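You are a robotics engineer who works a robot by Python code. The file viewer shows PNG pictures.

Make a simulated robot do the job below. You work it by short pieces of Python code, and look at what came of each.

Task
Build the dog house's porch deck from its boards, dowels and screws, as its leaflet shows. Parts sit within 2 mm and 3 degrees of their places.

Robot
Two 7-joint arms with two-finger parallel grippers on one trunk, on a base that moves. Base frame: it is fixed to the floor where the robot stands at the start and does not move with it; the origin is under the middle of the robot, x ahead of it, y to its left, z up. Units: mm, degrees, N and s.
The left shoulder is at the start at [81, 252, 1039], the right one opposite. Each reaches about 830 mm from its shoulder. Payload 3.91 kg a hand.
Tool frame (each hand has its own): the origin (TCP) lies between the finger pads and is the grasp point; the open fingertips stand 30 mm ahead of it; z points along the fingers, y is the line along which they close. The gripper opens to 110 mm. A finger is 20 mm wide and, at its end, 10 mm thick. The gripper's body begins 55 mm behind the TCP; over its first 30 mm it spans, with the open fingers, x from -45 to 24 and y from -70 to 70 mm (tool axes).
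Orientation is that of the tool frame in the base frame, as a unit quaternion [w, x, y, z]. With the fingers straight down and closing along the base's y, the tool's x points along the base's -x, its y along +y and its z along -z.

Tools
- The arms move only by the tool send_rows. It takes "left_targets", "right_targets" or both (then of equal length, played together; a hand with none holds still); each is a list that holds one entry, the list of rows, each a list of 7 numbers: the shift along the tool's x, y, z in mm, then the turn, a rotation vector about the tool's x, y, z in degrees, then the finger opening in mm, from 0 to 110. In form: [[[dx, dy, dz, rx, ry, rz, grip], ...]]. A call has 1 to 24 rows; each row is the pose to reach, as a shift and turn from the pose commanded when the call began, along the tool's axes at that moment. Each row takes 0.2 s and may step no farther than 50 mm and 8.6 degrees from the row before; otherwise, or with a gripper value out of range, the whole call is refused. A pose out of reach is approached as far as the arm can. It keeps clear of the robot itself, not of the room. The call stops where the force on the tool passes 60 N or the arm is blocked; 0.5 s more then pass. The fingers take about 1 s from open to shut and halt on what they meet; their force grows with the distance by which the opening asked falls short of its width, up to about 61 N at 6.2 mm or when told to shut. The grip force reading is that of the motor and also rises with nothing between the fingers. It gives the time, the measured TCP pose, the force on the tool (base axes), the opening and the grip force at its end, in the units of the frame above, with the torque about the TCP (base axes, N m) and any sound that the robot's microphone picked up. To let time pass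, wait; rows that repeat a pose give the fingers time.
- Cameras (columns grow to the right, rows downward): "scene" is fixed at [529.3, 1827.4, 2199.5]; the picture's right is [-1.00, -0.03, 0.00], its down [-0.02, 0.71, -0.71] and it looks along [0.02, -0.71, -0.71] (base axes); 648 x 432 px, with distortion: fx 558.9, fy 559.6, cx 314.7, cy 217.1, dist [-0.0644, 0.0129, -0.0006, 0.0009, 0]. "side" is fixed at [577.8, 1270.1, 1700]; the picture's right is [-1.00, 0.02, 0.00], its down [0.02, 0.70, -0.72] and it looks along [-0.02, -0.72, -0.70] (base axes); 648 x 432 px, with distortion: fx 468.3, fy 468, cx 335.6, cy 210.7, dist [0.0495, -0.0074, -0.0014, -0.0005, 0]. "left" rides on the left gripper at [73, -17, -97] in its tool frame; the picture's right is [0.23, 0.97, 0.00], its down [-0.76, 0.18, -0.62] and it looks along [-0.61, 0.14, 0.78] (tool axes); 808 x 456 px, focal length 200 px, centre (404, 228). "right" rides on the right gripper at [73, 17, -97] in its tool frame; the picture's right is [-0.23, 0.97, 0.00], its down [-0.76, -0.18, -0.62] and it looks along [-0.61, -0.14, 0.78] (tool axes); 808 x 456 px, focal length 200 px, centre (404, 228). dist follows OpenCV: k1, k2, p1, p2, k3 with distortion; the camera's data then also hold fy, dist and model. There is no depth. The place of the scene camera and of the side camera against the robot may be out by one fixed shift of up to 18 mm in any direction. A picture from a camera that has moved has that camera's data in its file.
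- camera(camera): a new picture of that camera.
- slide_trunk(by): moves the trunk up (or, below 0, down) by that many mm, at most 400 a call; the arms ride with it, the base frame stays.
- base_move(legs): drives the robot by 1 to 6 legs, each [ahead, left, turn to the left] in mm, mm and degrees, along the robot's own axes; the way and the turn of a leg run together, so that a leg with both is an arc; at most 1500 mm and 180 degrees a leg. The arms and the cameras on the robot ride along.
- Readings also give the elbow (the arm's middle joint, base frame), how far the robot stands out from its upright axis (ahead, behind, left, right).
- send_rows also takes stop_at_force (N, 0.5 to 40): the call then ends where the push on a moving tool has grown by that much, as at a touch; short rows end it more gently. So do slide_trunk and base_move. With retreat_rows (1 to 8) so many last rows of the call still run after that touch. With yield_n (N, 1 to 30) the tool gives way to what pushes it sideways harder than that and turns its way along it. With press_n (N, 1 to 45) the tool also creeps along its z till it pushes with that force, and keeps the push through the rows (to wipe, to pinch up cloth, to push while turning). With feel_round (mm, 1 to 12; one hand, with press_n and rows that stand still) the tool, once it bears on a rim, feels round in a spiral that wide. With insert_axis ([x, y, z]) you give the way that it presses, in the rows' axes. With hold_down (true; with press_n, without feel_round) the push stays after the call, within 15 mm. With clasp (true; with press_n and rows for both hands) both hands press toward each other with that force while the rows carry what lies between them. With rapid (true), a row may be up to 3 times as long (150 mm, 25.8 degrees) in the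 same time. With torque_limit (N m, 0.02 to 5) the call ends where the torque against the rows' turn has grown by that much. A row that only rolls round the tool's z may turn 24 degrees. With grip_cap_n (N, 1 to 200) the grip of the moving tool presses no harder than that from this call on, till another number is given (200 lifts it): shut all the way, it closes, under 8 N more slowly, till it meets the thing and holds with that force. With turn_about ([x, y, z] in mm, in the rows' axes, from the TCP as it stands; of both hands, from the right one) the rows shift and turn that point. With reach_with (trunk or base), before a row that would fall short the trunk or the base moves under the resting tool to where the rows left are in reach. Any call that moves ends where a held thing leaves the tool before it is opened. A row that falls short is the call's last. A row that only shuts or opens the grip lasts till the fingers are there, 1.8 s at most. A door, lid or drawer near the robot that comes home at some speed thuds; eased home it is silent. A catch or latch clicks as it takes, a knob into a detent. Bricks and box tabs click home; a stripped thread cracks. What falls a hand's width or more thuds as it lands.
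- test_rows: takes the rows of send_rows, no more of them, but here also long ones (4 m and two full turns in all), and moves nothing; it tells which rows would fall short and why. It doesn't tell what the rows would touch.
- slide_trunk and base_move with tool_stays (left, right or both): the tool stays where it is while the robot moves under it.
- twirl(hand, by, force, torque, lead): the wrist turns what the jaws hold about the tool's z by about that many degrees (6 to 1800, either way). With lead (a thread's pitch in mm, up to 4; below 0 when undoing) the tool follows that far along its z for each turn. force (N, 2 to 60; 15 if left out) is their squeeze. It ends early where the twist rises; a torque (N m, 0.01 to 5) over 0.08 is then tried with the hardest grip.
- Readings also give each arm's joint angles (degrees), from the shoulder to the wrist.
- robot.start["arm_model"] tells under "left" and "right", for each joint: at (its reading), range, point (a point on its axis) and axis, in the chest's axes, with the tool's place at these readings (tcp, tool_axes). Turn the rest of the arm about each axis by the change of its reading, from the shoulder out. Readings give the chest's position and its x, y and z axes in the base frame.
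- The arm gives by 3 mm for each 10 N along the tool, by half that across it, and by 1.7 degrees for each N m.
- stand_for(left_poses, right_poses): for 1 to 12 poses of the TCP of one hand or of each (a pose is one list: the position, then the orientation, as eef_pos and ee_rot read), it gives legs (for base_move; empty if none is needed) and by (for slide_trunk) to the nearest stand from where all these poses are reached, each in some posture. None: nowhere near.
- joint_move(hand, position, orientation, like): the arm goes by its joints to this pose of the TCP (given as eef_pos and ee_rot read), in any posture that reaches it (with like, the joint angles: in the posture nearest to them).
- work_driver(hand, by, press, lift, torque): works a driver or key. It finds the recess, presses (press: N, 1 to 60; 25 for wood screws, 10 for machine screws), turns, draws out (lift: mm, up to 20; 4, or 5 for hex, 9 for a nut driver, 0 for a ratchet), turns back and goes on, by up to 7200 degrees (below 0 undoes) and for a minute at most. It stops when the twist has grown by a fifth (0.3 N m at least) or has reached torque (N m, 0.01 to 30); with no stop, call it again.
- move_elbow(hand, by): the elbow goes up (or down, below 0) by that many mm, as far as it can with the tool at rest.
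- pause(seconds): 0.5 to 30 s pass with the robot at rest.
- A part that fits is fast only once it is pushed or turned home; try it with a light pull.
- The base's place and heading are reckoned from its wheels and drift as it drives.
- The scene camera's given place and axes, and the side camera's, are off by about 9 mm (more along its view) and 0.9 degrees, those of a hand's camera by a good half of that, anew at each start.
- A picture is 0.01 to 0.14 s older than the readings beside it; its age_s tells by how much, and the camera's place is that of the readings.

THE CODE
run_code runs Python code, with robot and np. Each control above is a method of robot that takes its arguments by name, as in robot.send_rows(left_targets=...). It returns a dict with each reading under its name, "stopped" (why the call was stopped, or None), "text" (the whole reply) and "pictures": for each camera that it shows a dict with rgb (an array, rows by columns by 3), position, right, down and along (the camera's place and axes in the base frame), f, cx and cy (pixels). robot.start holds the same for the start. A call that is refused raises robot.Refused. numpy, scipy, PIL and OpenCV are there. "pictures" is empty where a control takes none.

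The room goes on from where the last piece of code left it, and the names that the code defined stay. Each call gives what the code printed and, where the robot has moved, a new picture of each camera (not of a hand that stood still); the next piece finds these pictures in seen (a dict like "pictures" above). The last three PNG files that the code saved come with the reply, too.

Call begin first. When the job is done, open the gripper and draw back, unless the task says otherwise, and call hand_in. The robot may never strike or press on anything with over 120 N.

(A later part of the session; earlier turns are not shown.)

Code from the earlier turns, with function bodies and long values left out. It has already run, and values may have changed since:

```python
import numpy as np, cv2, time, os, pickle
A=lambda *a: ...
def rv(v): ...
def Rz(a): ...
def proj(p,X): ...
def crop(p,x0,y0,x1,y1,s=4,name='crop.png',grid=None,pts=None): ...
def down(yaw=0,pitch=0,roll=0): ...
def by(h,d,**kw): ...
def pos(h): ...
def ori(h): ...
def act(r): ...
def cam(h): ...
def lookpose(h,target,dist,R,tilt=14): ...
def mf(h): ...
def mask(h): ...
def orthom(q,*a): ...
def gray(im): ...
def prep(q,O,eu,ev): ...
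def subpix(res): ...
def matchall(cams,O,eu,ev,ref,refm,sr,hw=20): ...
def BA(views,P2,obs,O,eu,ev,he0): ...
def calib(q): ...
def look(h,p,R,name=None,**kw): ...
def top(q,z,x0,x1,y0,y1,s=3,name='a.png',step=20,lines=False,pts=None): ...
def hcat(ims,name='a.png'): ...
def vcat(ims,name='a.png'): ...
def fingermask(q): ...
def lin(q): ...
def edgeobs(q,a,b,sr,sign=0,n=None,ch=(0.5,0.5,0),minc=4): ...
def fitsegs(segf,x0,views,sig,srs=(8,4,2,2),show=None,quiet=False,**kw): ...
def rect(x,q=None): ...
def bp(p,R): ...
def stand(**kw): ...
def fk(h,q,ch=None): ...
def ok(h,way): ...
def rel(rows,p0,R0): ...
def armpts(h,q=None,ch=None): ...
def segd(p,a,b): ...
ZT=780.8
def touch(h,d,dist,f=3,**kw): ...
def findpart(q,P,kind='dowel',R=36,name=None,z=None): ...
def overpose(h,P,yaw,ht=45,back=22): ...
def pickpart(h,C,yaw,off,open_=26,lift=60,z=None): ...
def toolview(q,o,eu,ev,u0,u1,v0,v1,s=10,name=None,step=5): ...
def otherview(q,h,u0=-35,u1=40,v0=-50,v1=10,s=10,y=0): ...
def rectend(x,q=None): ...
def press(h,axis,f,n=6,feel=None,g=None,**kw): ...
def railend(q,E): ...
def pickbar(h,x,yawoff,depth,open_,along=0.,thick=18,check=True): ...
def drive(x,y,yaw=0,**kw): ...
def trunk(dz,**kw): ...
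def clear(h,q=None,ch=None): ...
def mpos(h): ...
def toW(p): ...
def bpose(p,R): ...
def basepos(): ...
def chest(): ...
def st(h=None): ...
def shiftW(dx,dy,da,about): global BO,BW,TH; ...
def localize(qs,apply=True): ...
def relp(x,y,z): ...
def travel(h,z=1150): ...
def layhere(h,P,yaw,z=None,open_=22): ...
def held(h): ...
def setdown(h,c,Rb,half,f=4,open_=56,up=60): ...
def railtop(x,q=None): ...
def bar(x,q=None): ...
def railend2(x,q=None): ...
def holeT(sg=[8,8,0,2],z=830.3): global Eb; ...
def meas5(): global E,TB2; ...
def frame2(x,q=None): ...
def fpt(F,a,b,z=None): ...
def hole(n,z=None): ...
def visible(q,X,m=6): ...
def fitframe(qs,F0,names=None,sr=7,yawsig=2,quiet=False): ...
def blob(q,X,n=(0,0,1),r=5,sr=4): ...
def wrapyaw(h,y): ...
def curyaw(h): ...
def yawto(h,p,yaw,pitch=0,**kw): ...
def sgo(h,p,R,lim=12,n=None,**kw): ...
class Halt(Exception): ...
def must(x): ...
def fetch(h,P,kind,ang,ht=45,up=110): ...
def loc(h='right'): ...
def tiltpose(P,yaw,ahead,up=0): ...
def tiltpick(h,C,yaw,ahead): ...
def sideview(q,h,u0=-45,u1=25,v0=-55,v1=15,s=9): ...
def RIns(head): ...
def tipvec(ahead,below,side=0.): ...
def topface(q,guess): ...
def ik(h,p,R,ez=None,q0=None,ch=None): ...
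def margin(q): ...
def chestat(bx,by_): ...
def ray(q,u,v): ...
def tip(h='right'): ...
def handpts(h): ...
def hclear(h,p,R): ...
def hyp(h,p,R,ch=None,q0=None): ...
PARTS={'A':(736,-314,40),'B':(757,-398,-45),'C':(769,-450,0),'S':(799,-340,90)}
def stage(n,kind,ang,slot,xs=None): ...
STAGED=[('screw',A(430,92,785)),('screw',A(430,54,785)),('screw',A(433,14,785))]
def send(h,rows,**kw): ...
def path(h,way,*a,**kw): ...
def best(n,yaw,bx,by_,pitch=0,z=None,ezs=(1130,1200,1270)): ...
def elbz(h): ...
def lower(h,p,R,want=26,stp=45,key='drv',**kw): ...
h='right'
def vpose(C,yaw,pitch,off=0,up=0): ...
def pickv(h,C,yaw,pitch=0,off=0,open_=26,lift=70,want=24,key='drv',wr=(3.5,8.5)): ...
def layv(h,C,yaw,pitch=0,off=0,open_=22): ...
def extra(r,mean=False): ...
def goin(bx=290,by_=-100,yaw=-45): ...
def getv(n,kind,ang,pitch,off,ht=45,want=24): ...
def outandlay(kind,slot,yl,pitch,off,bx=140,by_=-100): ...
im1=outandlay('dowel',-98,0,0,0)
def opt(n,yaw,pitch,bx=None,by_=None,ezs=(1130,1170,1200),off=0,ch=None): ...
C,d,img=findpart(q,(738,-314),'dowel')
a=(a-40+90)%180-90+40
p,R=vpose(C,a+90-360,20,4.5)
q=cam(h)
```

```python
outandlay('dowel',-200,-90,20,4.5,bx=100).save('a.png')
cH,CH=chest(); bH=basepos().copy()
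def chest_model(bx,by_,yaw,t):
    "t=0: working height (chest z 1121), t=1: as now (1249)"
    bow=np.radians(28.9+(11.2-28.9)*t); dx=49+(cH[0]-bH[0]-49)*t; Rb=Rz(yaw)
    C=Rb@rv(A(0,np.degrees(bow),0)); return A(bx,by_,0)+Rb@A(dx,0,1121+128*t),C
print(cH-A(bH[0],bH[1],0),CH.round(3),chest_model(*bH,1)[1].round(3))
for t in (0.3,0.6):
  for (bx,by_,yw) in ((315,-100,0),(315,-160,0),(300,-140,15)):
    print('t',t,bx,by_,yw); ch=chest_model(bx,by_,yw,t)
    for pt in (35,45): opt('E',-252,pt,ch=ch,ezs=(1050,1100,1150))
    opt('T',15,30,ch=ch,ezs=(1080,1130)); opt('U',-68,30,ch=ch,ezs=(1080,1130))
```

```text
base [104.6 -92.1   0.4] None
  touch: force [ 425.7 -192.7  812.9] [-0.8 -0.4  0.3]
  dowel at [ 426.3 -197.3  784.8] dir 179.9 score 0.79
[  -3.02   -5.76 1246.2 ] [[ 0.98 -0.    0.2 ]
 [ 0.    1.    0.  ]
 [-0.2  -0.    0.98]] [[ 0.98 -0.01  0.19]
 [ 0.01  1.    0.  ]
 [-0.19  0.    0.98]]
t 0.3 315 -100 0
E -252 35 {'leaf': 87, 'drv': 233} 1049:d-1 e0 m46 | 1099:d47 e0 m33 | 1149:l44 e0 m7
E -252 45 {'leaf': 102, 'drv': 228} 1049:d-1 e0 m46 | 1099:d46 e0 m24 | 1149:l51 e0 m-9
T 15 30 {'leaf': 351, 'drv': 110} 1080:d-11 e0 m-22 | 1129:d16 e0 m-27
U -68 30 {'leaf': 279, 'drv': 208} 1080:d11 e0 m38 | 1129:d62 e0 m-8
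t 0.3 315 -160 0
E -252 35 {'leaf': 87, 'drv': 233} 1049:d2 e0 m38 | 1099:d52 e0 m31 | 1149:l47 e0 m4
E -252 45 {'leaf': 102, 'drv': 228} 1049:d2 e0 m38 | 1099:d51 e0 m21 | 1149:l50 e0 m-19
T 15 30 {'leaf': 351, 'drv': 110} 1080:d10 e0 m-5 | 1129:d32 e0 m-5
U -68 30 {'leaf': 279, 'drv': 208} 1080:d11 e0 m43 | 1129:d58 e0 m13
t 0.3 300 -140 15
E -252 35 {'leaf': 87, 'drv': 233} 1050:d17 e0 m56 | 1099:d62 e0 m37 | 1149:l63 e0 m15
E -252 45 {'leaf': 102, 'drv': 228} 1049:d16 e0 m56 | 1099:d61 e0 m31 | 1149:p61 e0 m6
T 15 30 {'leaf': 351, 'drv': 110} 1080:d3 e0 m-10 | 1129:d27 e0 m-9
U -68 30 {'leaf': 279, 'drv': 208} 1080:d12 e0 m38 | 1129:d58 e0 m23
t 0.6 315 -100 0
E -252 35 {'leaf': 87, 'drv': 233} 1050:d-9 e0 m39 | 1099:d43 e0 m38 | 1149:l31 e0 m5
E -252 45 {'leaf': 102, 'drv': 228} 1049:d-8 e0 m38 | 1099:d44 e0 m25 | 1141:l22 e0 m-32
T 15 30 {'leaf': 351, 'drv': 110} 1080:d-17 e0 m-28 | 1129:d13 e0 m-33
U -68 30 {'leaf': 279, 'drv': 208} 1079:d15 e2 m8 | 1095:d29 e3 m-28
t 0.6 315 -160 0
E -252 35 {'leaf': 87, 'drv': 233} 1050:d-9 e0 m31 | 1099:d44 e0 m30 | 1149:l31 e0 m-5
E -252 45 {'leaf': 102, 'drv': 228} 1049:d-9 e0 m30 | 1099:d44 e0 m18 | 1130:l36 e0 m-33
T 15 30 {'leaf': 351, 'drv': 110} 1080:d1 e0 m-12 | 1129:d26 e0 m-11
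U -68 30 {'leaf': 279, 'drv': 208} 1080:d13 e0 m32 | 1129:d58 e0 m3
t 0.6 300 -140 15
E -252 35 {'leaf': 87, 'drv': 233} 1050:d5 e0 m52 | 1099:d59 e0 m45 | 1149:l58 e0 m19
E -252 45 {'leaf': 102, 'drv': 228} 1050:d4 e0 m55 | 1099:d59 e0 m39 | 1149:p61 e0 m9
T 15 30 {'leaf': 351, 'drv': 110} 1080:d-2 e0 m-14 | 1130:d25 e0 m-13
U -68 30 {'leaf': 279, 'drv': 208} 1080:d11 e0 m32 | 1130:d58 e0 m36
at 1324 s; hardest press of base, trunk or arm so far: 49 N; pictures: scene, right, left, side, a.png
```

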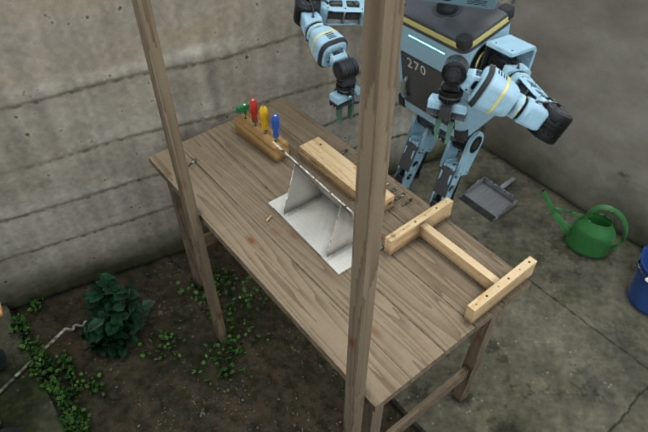

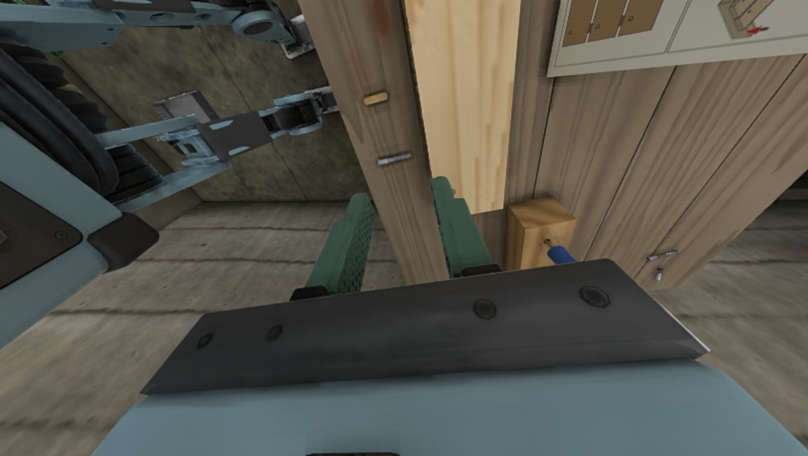

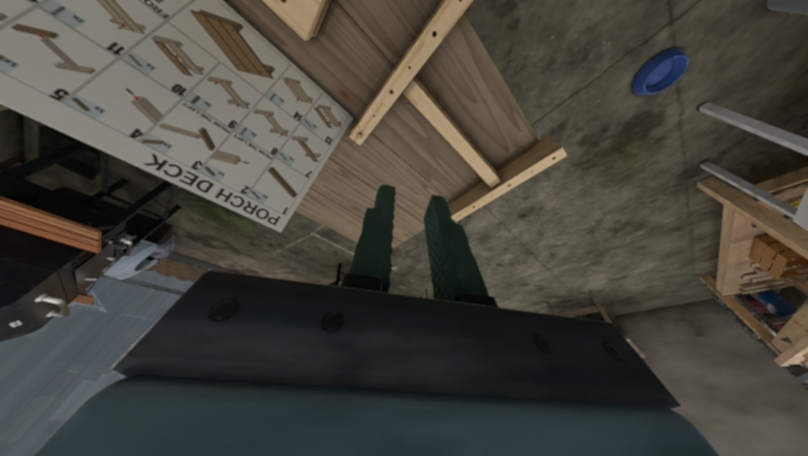

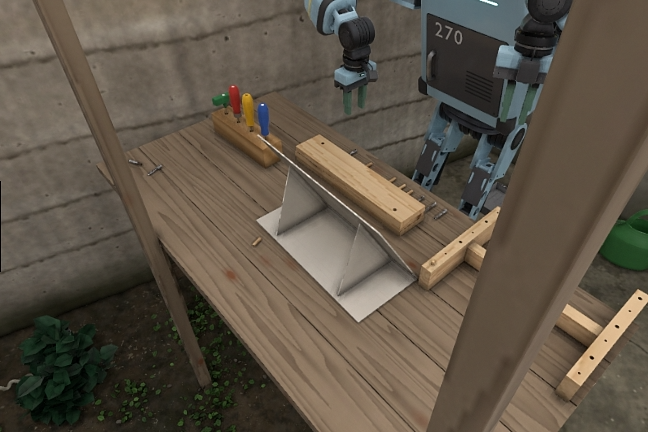

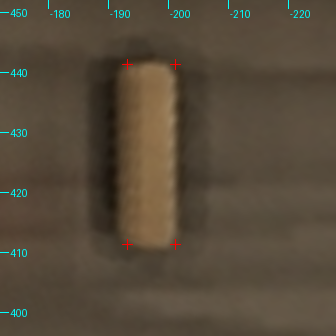

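```python
must(sgo(h,relp(400,-250,1200),down(-72)))
must(sgo('left',relp(380,330,1250),down(30,10)))
trunk(-85); print(clear('left'),clear('right'))
drive(300,-150); loc('left'); st(); print(clear('left'),clear('right'))
for pt in (-30,-35,-40): opt('E',-72,pt,ezs=(1080,1110,1140),off=-6)
for pt in (0,-10,-20): opt('T',-165,pt,ezs=(1100,1130,1160))
for pt in (10,20,30): opt('U',-68,pt,ezs=(1100,1130,1160))
```

```text
chest [ 144.  -96. 1154.] bow 25.9 None
{'wall': 819, 'leaf': 320, 'drv': 652, 'post': 603, 'tab': 380} {'wall': 148, 'leaf': 263, 'drv': 205, 'post': 461, 'tab': 316}
  base [ 292.4 -156.3    0.3] None
  localize n 56 shift [ 0.4  -0.82 -0.21 -0.04] med 0.05
L p [ 671.   179.1 1166.2] z [ 0.152  0.087 -0.985] y [-0.499  0.867 -0.001] w 22.4 F [-0.1  0.1 -0.3] T [-0.02 -0.01 -0.03] j [137  67 -73 122 -73 115 -93] elb [ 493.  392. 1208.]
R p [ 694.1 -397.3 1115.1] z [ 0.002  0.001 -1.   ] y [0.95  0.313 0.002] w 40.7 F [ 0.9 -0.2 -0.3] T [ 0.04 -0.01  0.01] j [118  51 -62 119 -74 115 -36] elb [ 581. -648. 1166.]
{'wall': 809, 'leaf': 190, 'drv': 546, 'post': 476, 'tab': 303} {'wall': 138, 'leaf': 183, 'drv': 121, 'post': 272, 'tab': 303}
E -72 -30 {'leaf': 91, 'drv': 232} 1079:d28 e0 m34 | 1109:l35 e0 m26 | 1139:l28 e0 m9
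E -72 -35 {'leaf': 98, 'drv': 229} 1079:d28 e0 m34 | 1109:l48 e0 m22 | 1139:l38 e0 m3
E -72 -40 {'leaf': 106, 'drv': 227} 1079:d28 e0 m34 | 1109:d54 e0 m16 | 1139:l42 e0 m-6
T -165 0 {'leaf': 352, 'drv': 218} 1099:d37 e0 m28 | 1129:d65 e0 m-23 | 1134:d71 e1 m-33
T -165 -10 {'leaf': 352, 'drv': 194} 1099:d25 e0 m42 | 1129:d47 e0 m20 | 1159:d71 e0 m-3
T -165 -20 {'leaf': 353, 'drv': 153} 1099:d22 e0 m44 | 1129:d37 e0 m25 | 1159:d53 e0 m5
U -68 10 {'leaf': 384, 'drv': 232} 1072:d14 e6 m10 | 1071:d12 e6 m10 | 1083:d24 e6 m-4
U -68 20 {'leaf': 329, 'drv': 219} 1099:d37 e0 m15 | 1118:d57 e0 m-32 | 1122:d60 e1 m-33
U -68 30 {'leaf': 279, 'drv': 208} 1099:d30 e0 m28 | 1129:d58 e0 m0 | 1146:d77 e0 m-34
at 1332 s; hardest press of base, trunk or arm so far: 49 N; pictures: scene, right, left, side
```

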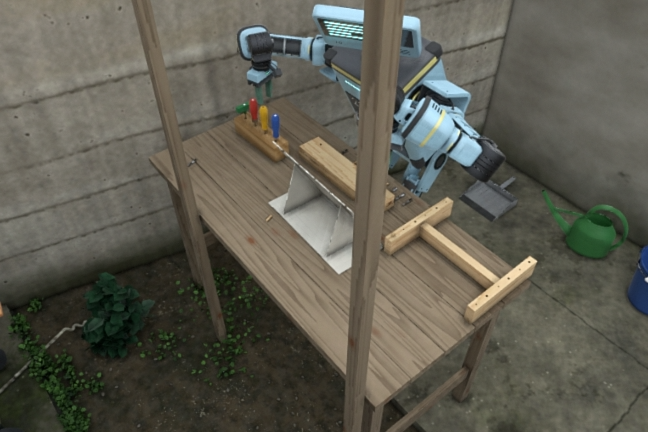

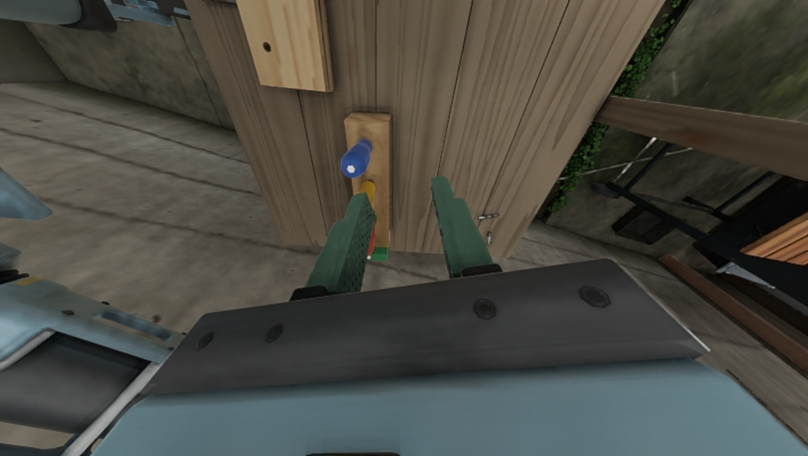

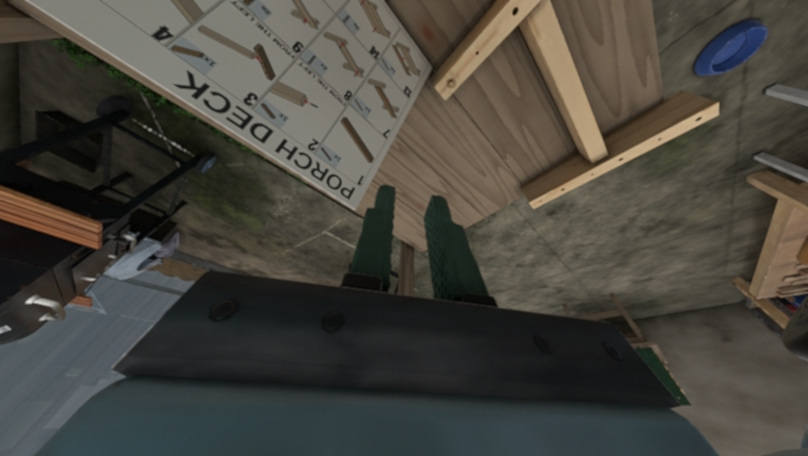

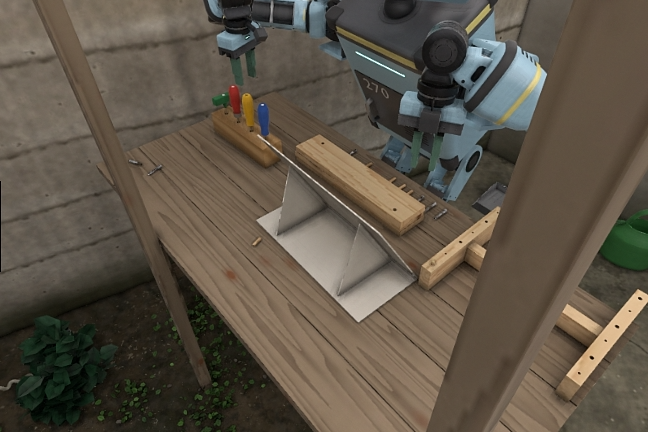

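```python
must(sgo(h,[850,-390,1020],down(-72),grip=48))
lower(h,[875,-300,930],down(-72,-25),30)
p,R=vpose(PARTS['E'],-72,-35,-6.5)
lower(h,p+[8,-30,40],R,30,fix=1); print(clear(h))
q=cam(h); C,d,img=findpart(q,PARTS['E'][:2],'dowel',R=28); a=np.degrees(np.arctan2(d[1],d[0])); a=(a-18+90)%180-90+18; img.save('a.png'); print(a)
```

```text
at [ 873. -299.  927.] elb 1096.0 j [106  32 -80  74 -77  82 -68] {'drv': 36}
  elbow 1096.0 -> 1123.0 pred 18
  elbow 1103.0 -> 1126.0 pred 26
  elbow 1106.0 -> 1128.0 pred 26
  at [ 881. -200.  851.] elb 1102.0 j [ 110   16 -106   58  -48   62  -82] {'drv': 47}
{'wall': 322, 'leaf': 72, 'drv': 47, 'post': 63, 'tab': 91}
  dowel at [ 867.2 -158.7  784.8] dir -161.5 score 0.78
18.503232664953657
at 1344 s; hardest press of base, trunk or arm so far: 49 N; pictures: scene, right, side, a.png
```

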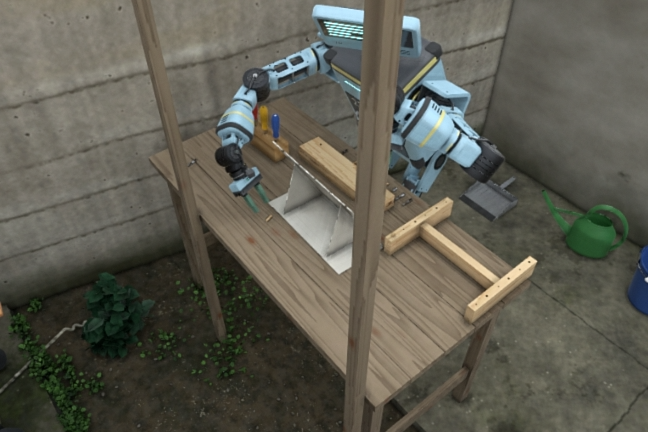

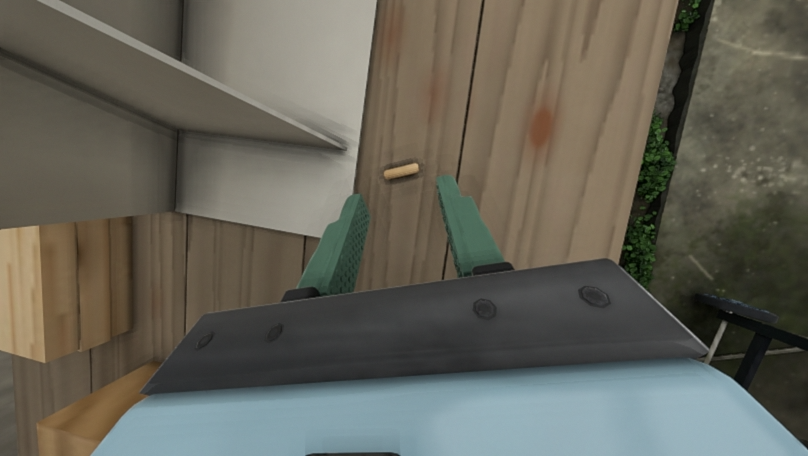

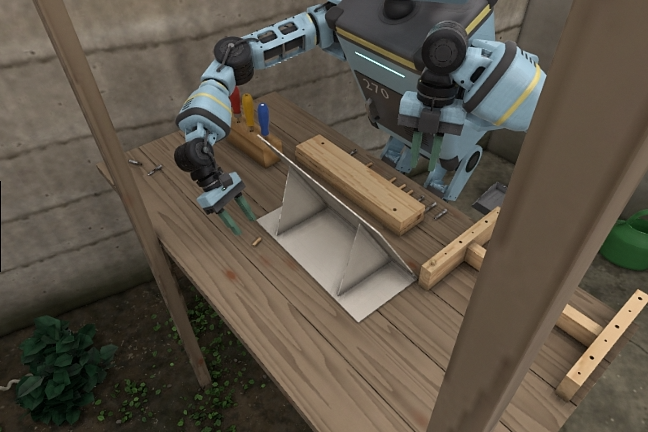

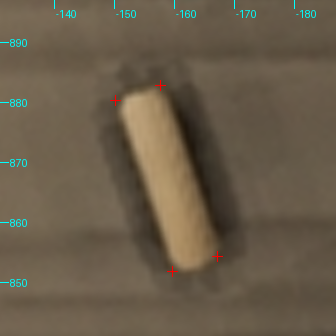

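```python
pickv(h,C,a-90,-35,-8.3,open_=44,wr=(25,31),want=26,lift=40)
q=cam(h); crop(q,300,100,500,280,5,'b.png')
lower(h,[875,-300,930],down(-72,-25),30)
must(sgo(h,[850,-390,1020],down(-72)))
must(sgo(h,[700,-390,1110],down(-90)))
drive(60,-110); print(clear(h))
must(sgo(h,[450,-250,1000],down(-90,-10)))
print(hclear(h,*vpose((424,-236),-90,-35,-8.3)))
layv(h,(424,-236),-90,-35,-8.3); q=cam(h); C,d,img2=findpart(q,(424,-236),'dowel',R=28); STAGED.append(('dowel',C)); img2.save('a.png')
must(sgo(h,[450,-250,1000],down(-90,-10)))
```

```text
at [ 870. -169.  836.] elb 1095.0 j [ 108   14 -107   58  -50   59  -80] {'leaf': 48, 'drv': 41}
  elbow 1095.0 -> 1120.0
   {'leaf': 48, 'drv': 49, 'tab': 55}
  touch: force [ 871.5 -169.8  808.5] [-0.3  0.3  0.5]
  width 28.6 28.6
  at [ 875. -300.  930.] elb 1207.0 j [ 131   26 -125   73  -40   62  -82] {}
  base [  57.6 -109.8   -0.1] None
{'wall': 110, 'leaf': 299, 'drv': 212, 'post': 501, 'tab': 372}
{'leaf': 163, 'drv': 146}
  touch: force [ 422.5 -246.5  810.7] [ 0.4 -1.3  1. ]
  dowel at [ 422.3 -236.3  784.8] dir -180.0 score 0.81
at 1377 s; hardest press of base, trunk or arm so far: 49 N; pictures: scene, right, left, side, b.png, a.png
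```

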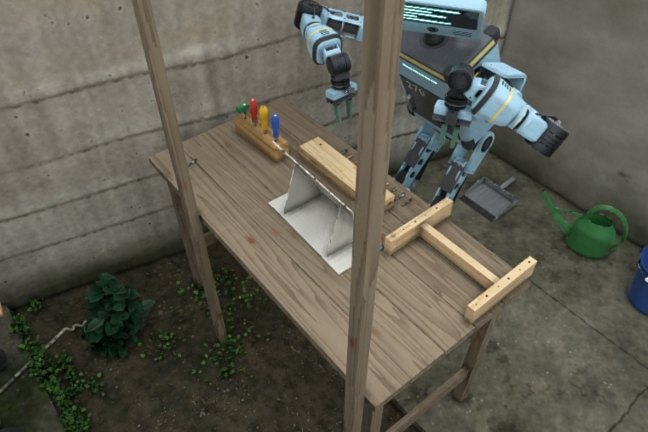

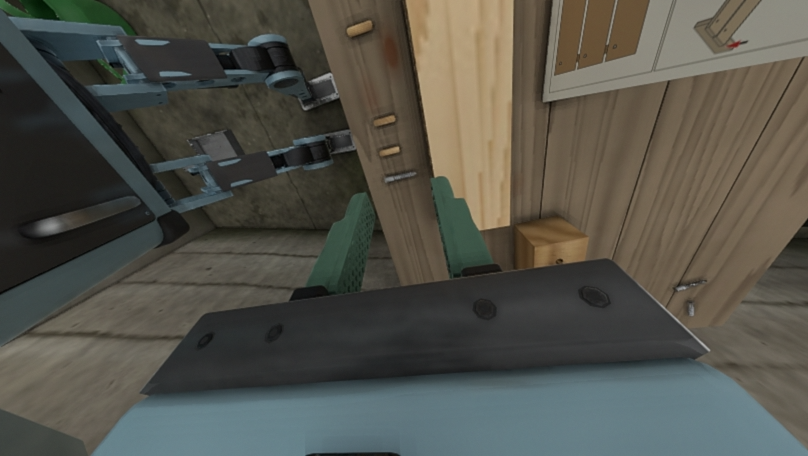

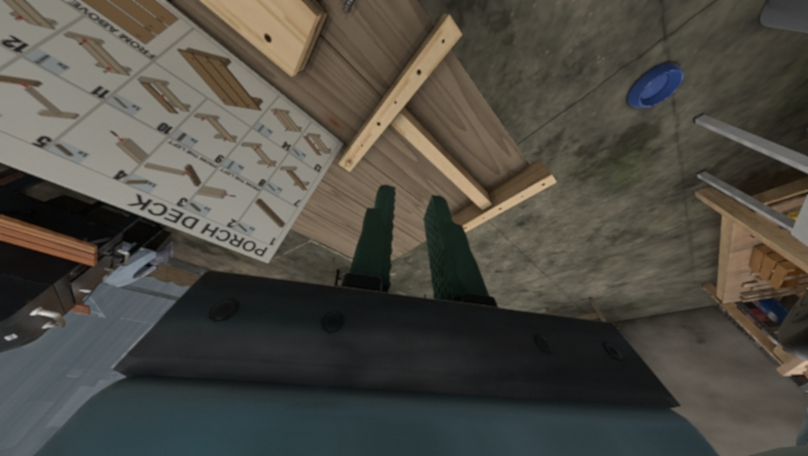

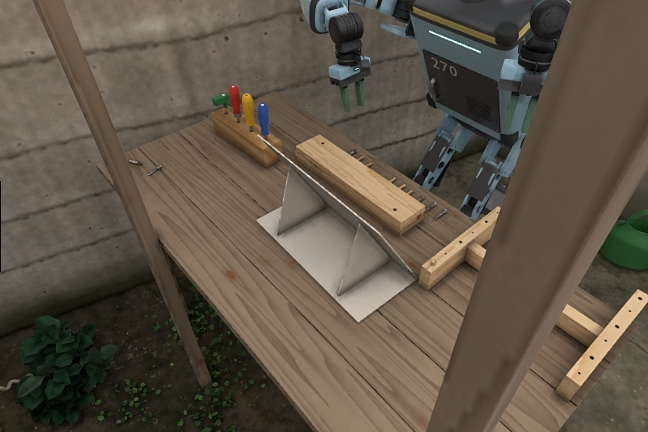

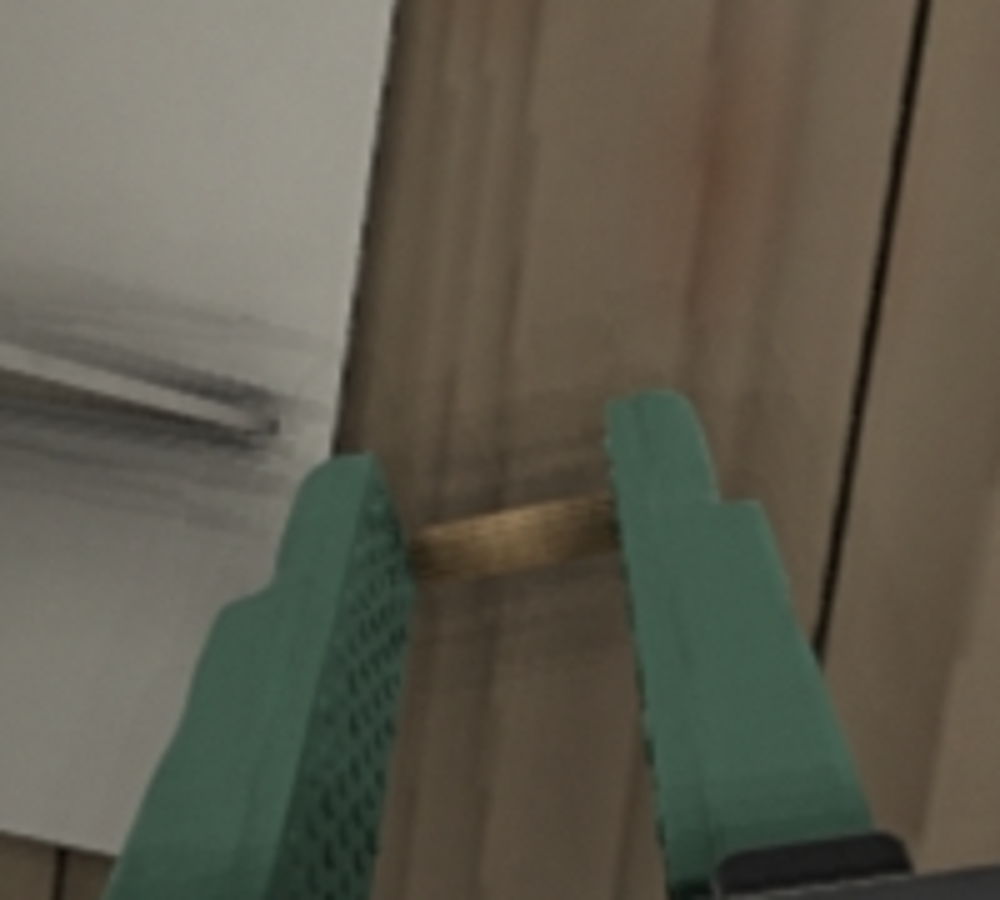

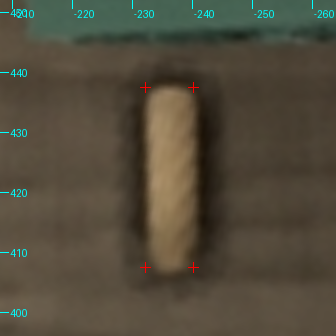

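```python
must(yawto(h,relp(400,-250,1120),-120)); drive(305,-160); loc('left'); print(clear(h))
must(sgo(h,[800,-520,1100],down(-165),grip=40)); print(clear(h))
lower(h,[880,-610,900],down(-165,-10),30,fix=1)
q=cam(h); CT,dT,i1=findpart(q,PARTS['T'][:2],'screw',R=38); CU,dU,i2=findpart(q,PARTS['U'][:2],'screw',R=38); hcat([i1,i2],'a.png')
```

```text
base [ 309.5 -160.6   -0. ] None
  localize n 50 shift [-1.6  -3.94 -0.23  1.05] med 0.06
{'wall': 106, 'leaf': 188, 'drv': 177, 'post': 255, 'tab': 309}
{'wall': 96, 'leaf': 256, 'drv': 198, 'post': 188, 'tab': 307}
  at [ 880. -610.  900.] elb 1174.0 j [ 126   59 -117   81  -82   63    4] {}
  screw at [ 930.3 -607.4  784.8] dir -166.1 score 0.42
  screw at [ 958.3 -682.4  784.8] dir 111.3 score 0.43
at 1391 s; hardest press of base, trunk or arm so far: 49 N; pictures: scene, right, left, side, a.png
```

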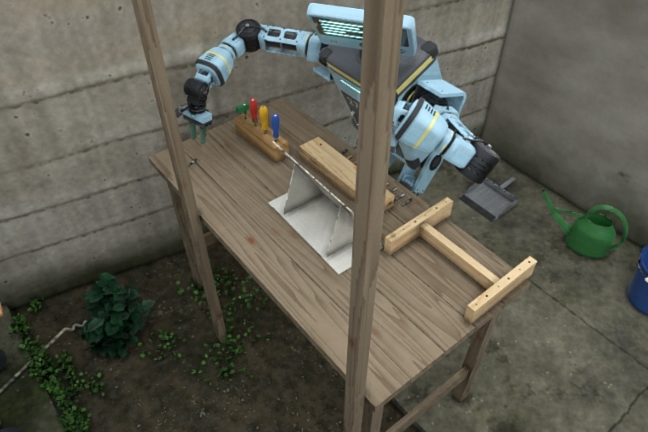

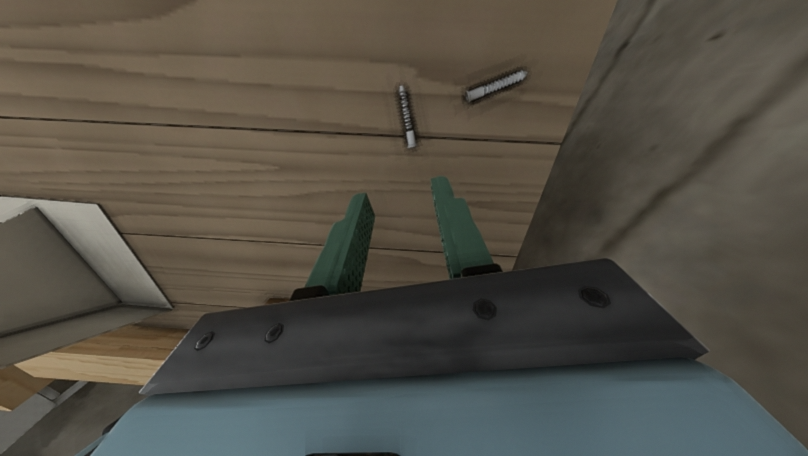

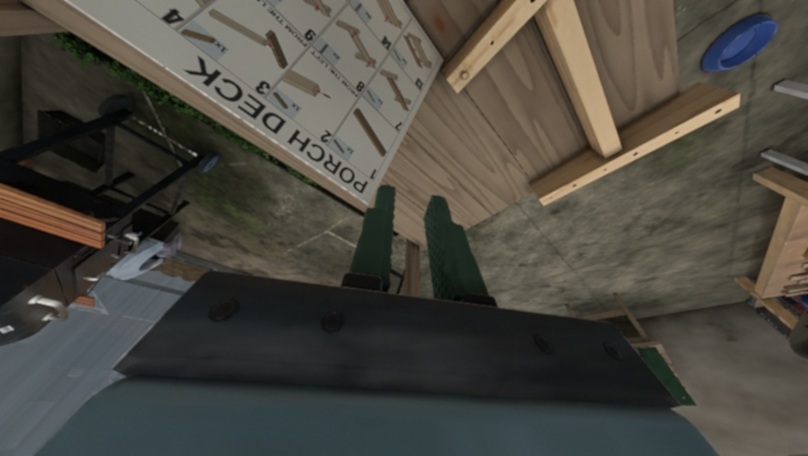

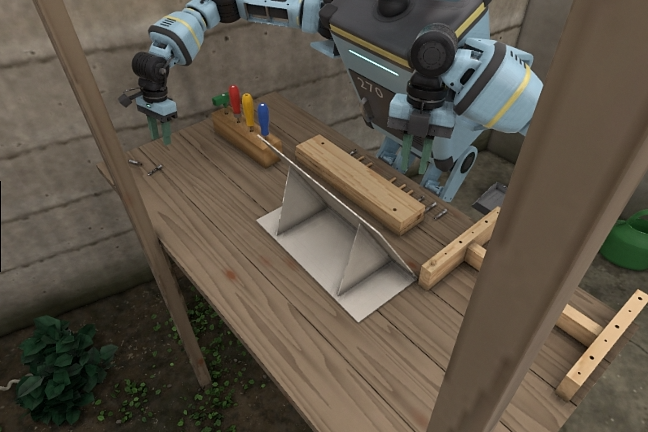

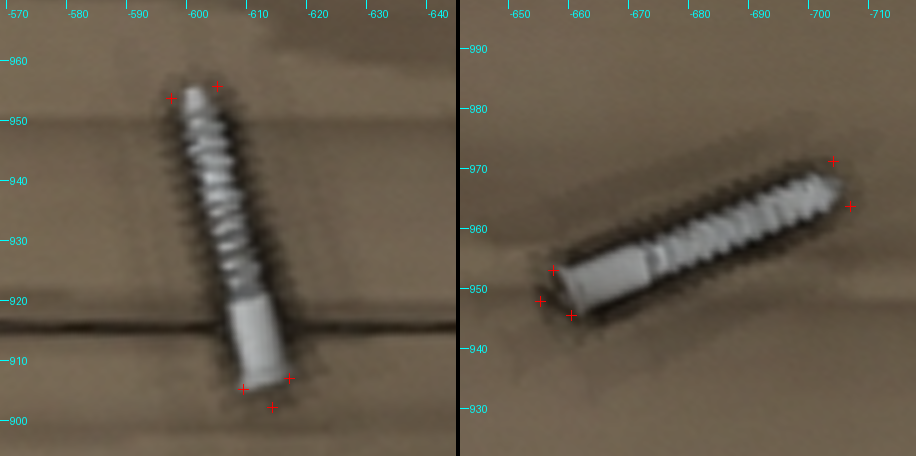

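```python
pickv(h,CT,-166.1,-10,2,open_=24,want=30,lift=80)
lower(h,[850,-560,1000],down(-166,-5),30); must(sgo(h,[700,-400,1110],down(-170)))
drive(50,-120); print(clear(h))
must(sgo(h,[440,-320,1000],down(-180,-5)))
layv(h,(430,-314),-180,-10,2); q=cam(h); C,d,img2=findpart(q,(430,-314),'screw',R=36); STAGED.append(('screw',C)); img2.save('a.png')
must(sgo(h,[440,-320,1000],down(-180,-5)))
must(yawto(h,relp(400,-250,1120),-68)); drive(305,-160); loc('left'); print(clear(h))
PARTS['U']=(958.3,-682.4,111.3)
for pt in (20,25,30): opt('U',-68.7,pt,ezs=(1100,1130,1160))
```

```text
at [ 923. -609.  837.] elb 1136.0 j [ 115   49 -115   64  -78   57   -2] {}
   {'drv': 48}
  touch: force [ 923.1 -608.1  811.2] [-0.3 -0.2  0.5]
  width 5.4 5.5
  at [ 850. -560. 1001.] elb 1212.0 j [ 135   59 -112   91  -81   80   15] {}
  base [  51.4 -118.    -0.2] None
{'wall': 84, 'leaf': 306, 'drv': 221, 'post': 493, 'tab': 373}
  touch: force [ 422.9 -313.4  813.3] [-0.6  0.5 -0.5]
  screw at [ 427.1 -312.8  784.8] dir 177.5 score 0.49
  base [ 304.6 -160.6   -0.5] None
  localize n 53 shift [ 1.2   1.83 -0.16 -0.24] med 0.06
{'wall': 104, 'leaf': 194, 'drv': 174, 'post': 269, 'tab': 311}
U -68.7 20 {'leaf': 330, 'drv': 218} 1099:d34 e0 m32 | 1129:d65 e0 m-4 | 1140:d77 e0 m-33
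U -68.7 25 {'leaf': 305, 'drv': 212} 1099:d31 e0 m34 | 1129:d61 e0 m6 | 1152:d86 e0 m-34
U -68.7 30 {'leaf': 281, 'drv': 207} 1099:d29 e0 m34 | 1129:d58 e0 m10 | 1159:d87 e0 m-32
at 1430 s; hardest press of base, trunk or arm so far: 49 N; pictures: scene, right, left, side, a.png
```

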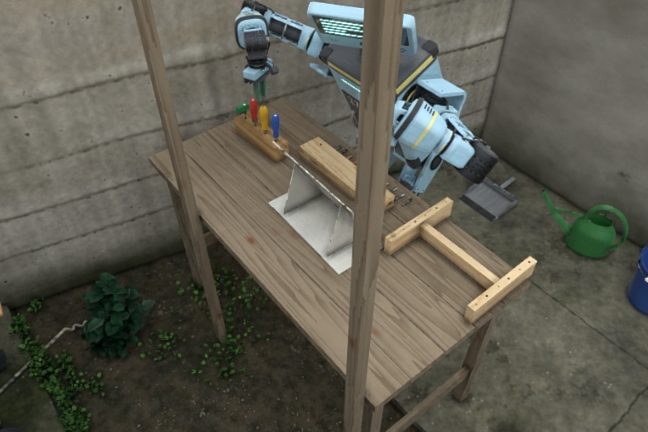

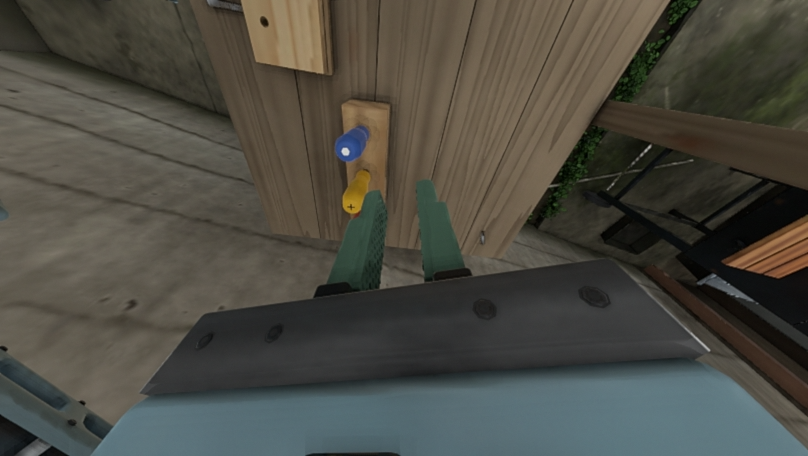

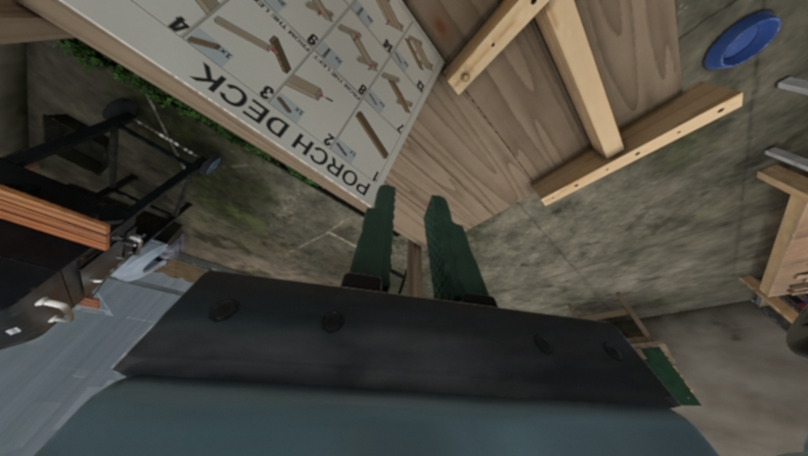

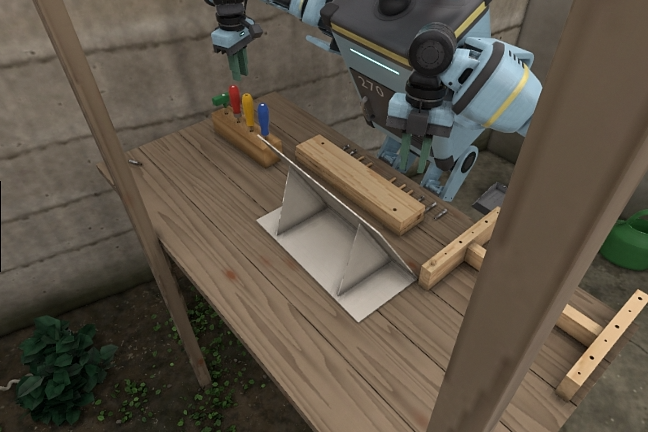

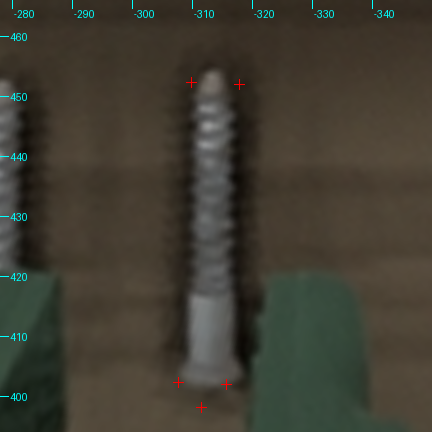

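```python
must(sgo(h,[830,-540,1080],down(-68.7,10),grip=30)); print(clear(h))
p,R=vpose(CU,-68.7,22,0)
lower(h,p+[0,0,70],R,30,fix=1)
q=cam(h); CU2,dU,i2=findpart(q,CU,'screw',R=38); i2.save('a.png')
p,R=vpose(CU2,-68.7,30,0)
lower(h,p+[-18,45,12],R,30,fix=1)
q=cam(h); u,v=proj(q,CU2+dU*25)[0].astype(int); crop(q,u-30,v-30,u+30,v+30,16,'b.png')
```

```text
{'wall': 112, 'leaf': 226, 'drv': 183, 'post': 189, 'tab': 309}
  at [ 954. -672.  882.] elb 1133.0 j [ 113   40 -108   49 -101   71  -97] {}
  screw at [ 957.4 -683.1  784.8] dir -67.8 score 0.4
  at [ 934. -624.  824.] elb 1121.0 j [ 111   40 -115   63 -112   67  -77] {'drv': 43}
at 1442 s; hardest press of base, trunk or arm so far: 49 N; pictures: scene, right, side, a.png, b.png
```

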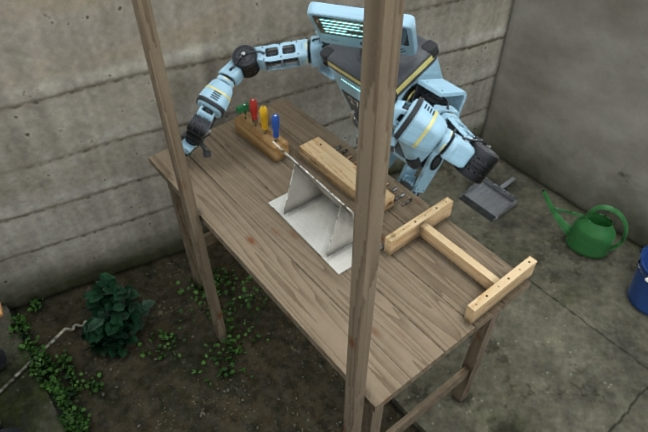

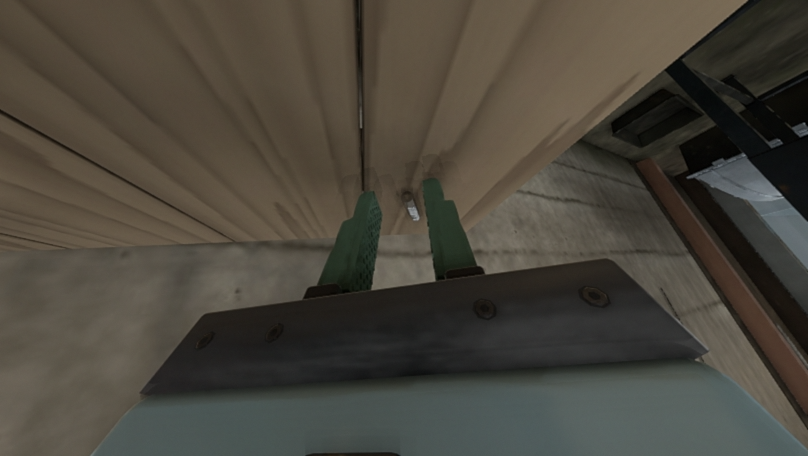

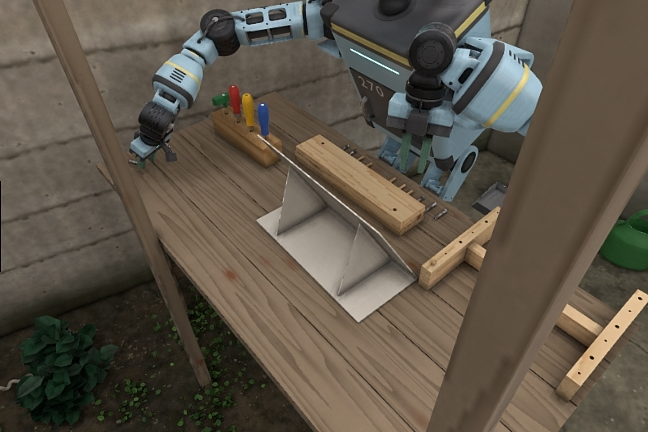

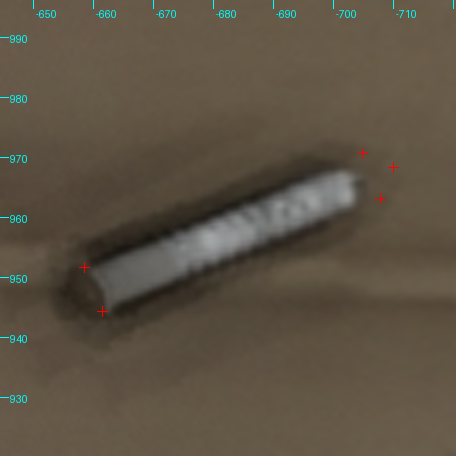

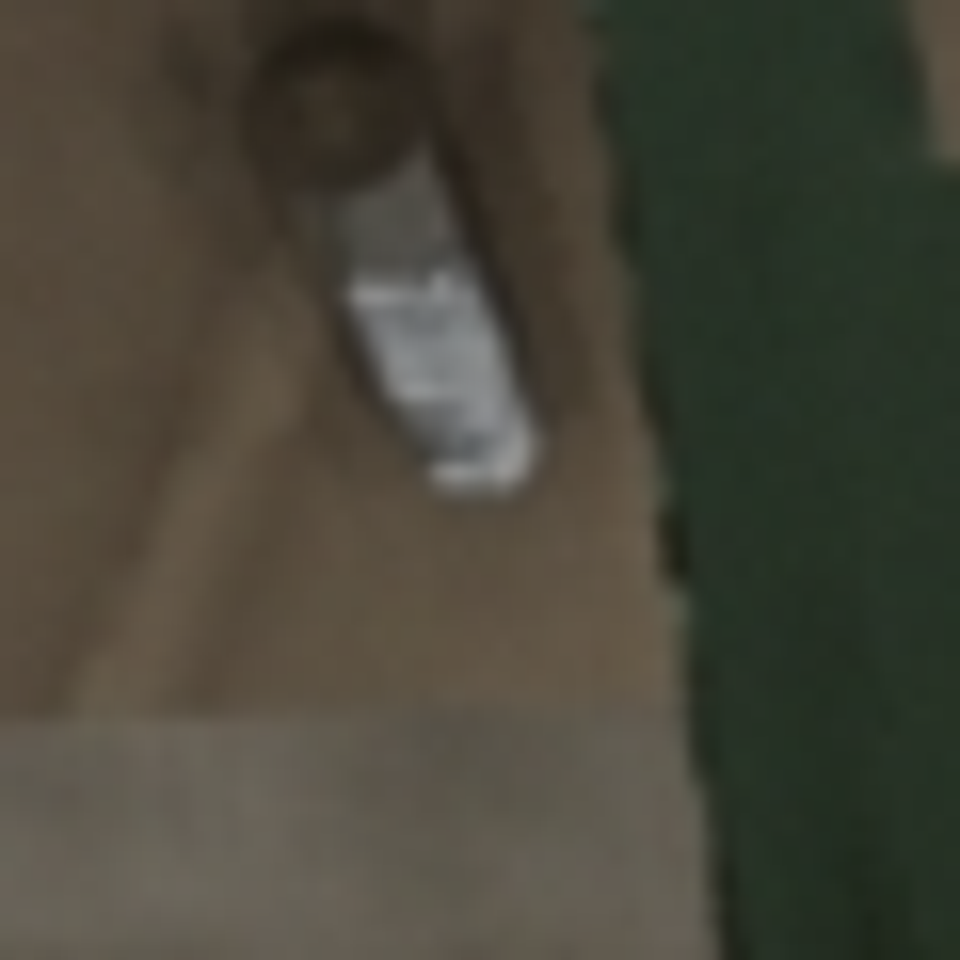

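```python
by(h,[0,0,20],quiet=True)
pickv(h,(CU+CU2)/2,-68.2,24,0,open_=24,want=30,lift=70)
lower(h,[880,-600,990],down(-68,10),30); must(sgo(h,[700,-400,1110],down(-60)))
drive(20,-100); print(clear(h))
must(sgo(h,[430,-340,1000],down(0,10)))
layv(h,(430,-352),0,24,0); q=cam(h); C,d,img2=findpart(q,(430,-352),'screw',R=36); STAGED.append(('screw',A(430,-352,785))); img2.save('a.png')
must(sgo(h,[440,-250,1000],down(0,10)))
q=cam(h); top(q,ZT+4,380,480,-390,120,3,'b.png',20)
```

```text
at [ 953. -671.  837.] elb 1114.0 j [ 109   38 -110   47 -102   64  -96] {'drv': 43}
  elbow 1114.0 -> 1133.0
   {'drv': 48}
  touch: force [ 952.3 -672.9  811.9] [ 0.4 -0.1 -0.1]
  width 5.0 5.0
  at [ 880. -600.  990.] elb 1225.0 j [ 136   51 -120   79  -85   80  -88] {}
  base [  15.3 -108.    -0.2] None
{'wall': 94, 'leaf': 336, 'drv': 247, 'post': 556, 'tab': 372}
  touch: force [ 417.4 -351.3  812.8] [0.2 0.4 0.2]
  screw at [ 429.6 -352.4  784.8] dir 179.6 score 0.4
at 1477 s; hardest press of base, trunk or arm so far: 49 N; pictures: scene, right, left, side, a.png, b.png
```

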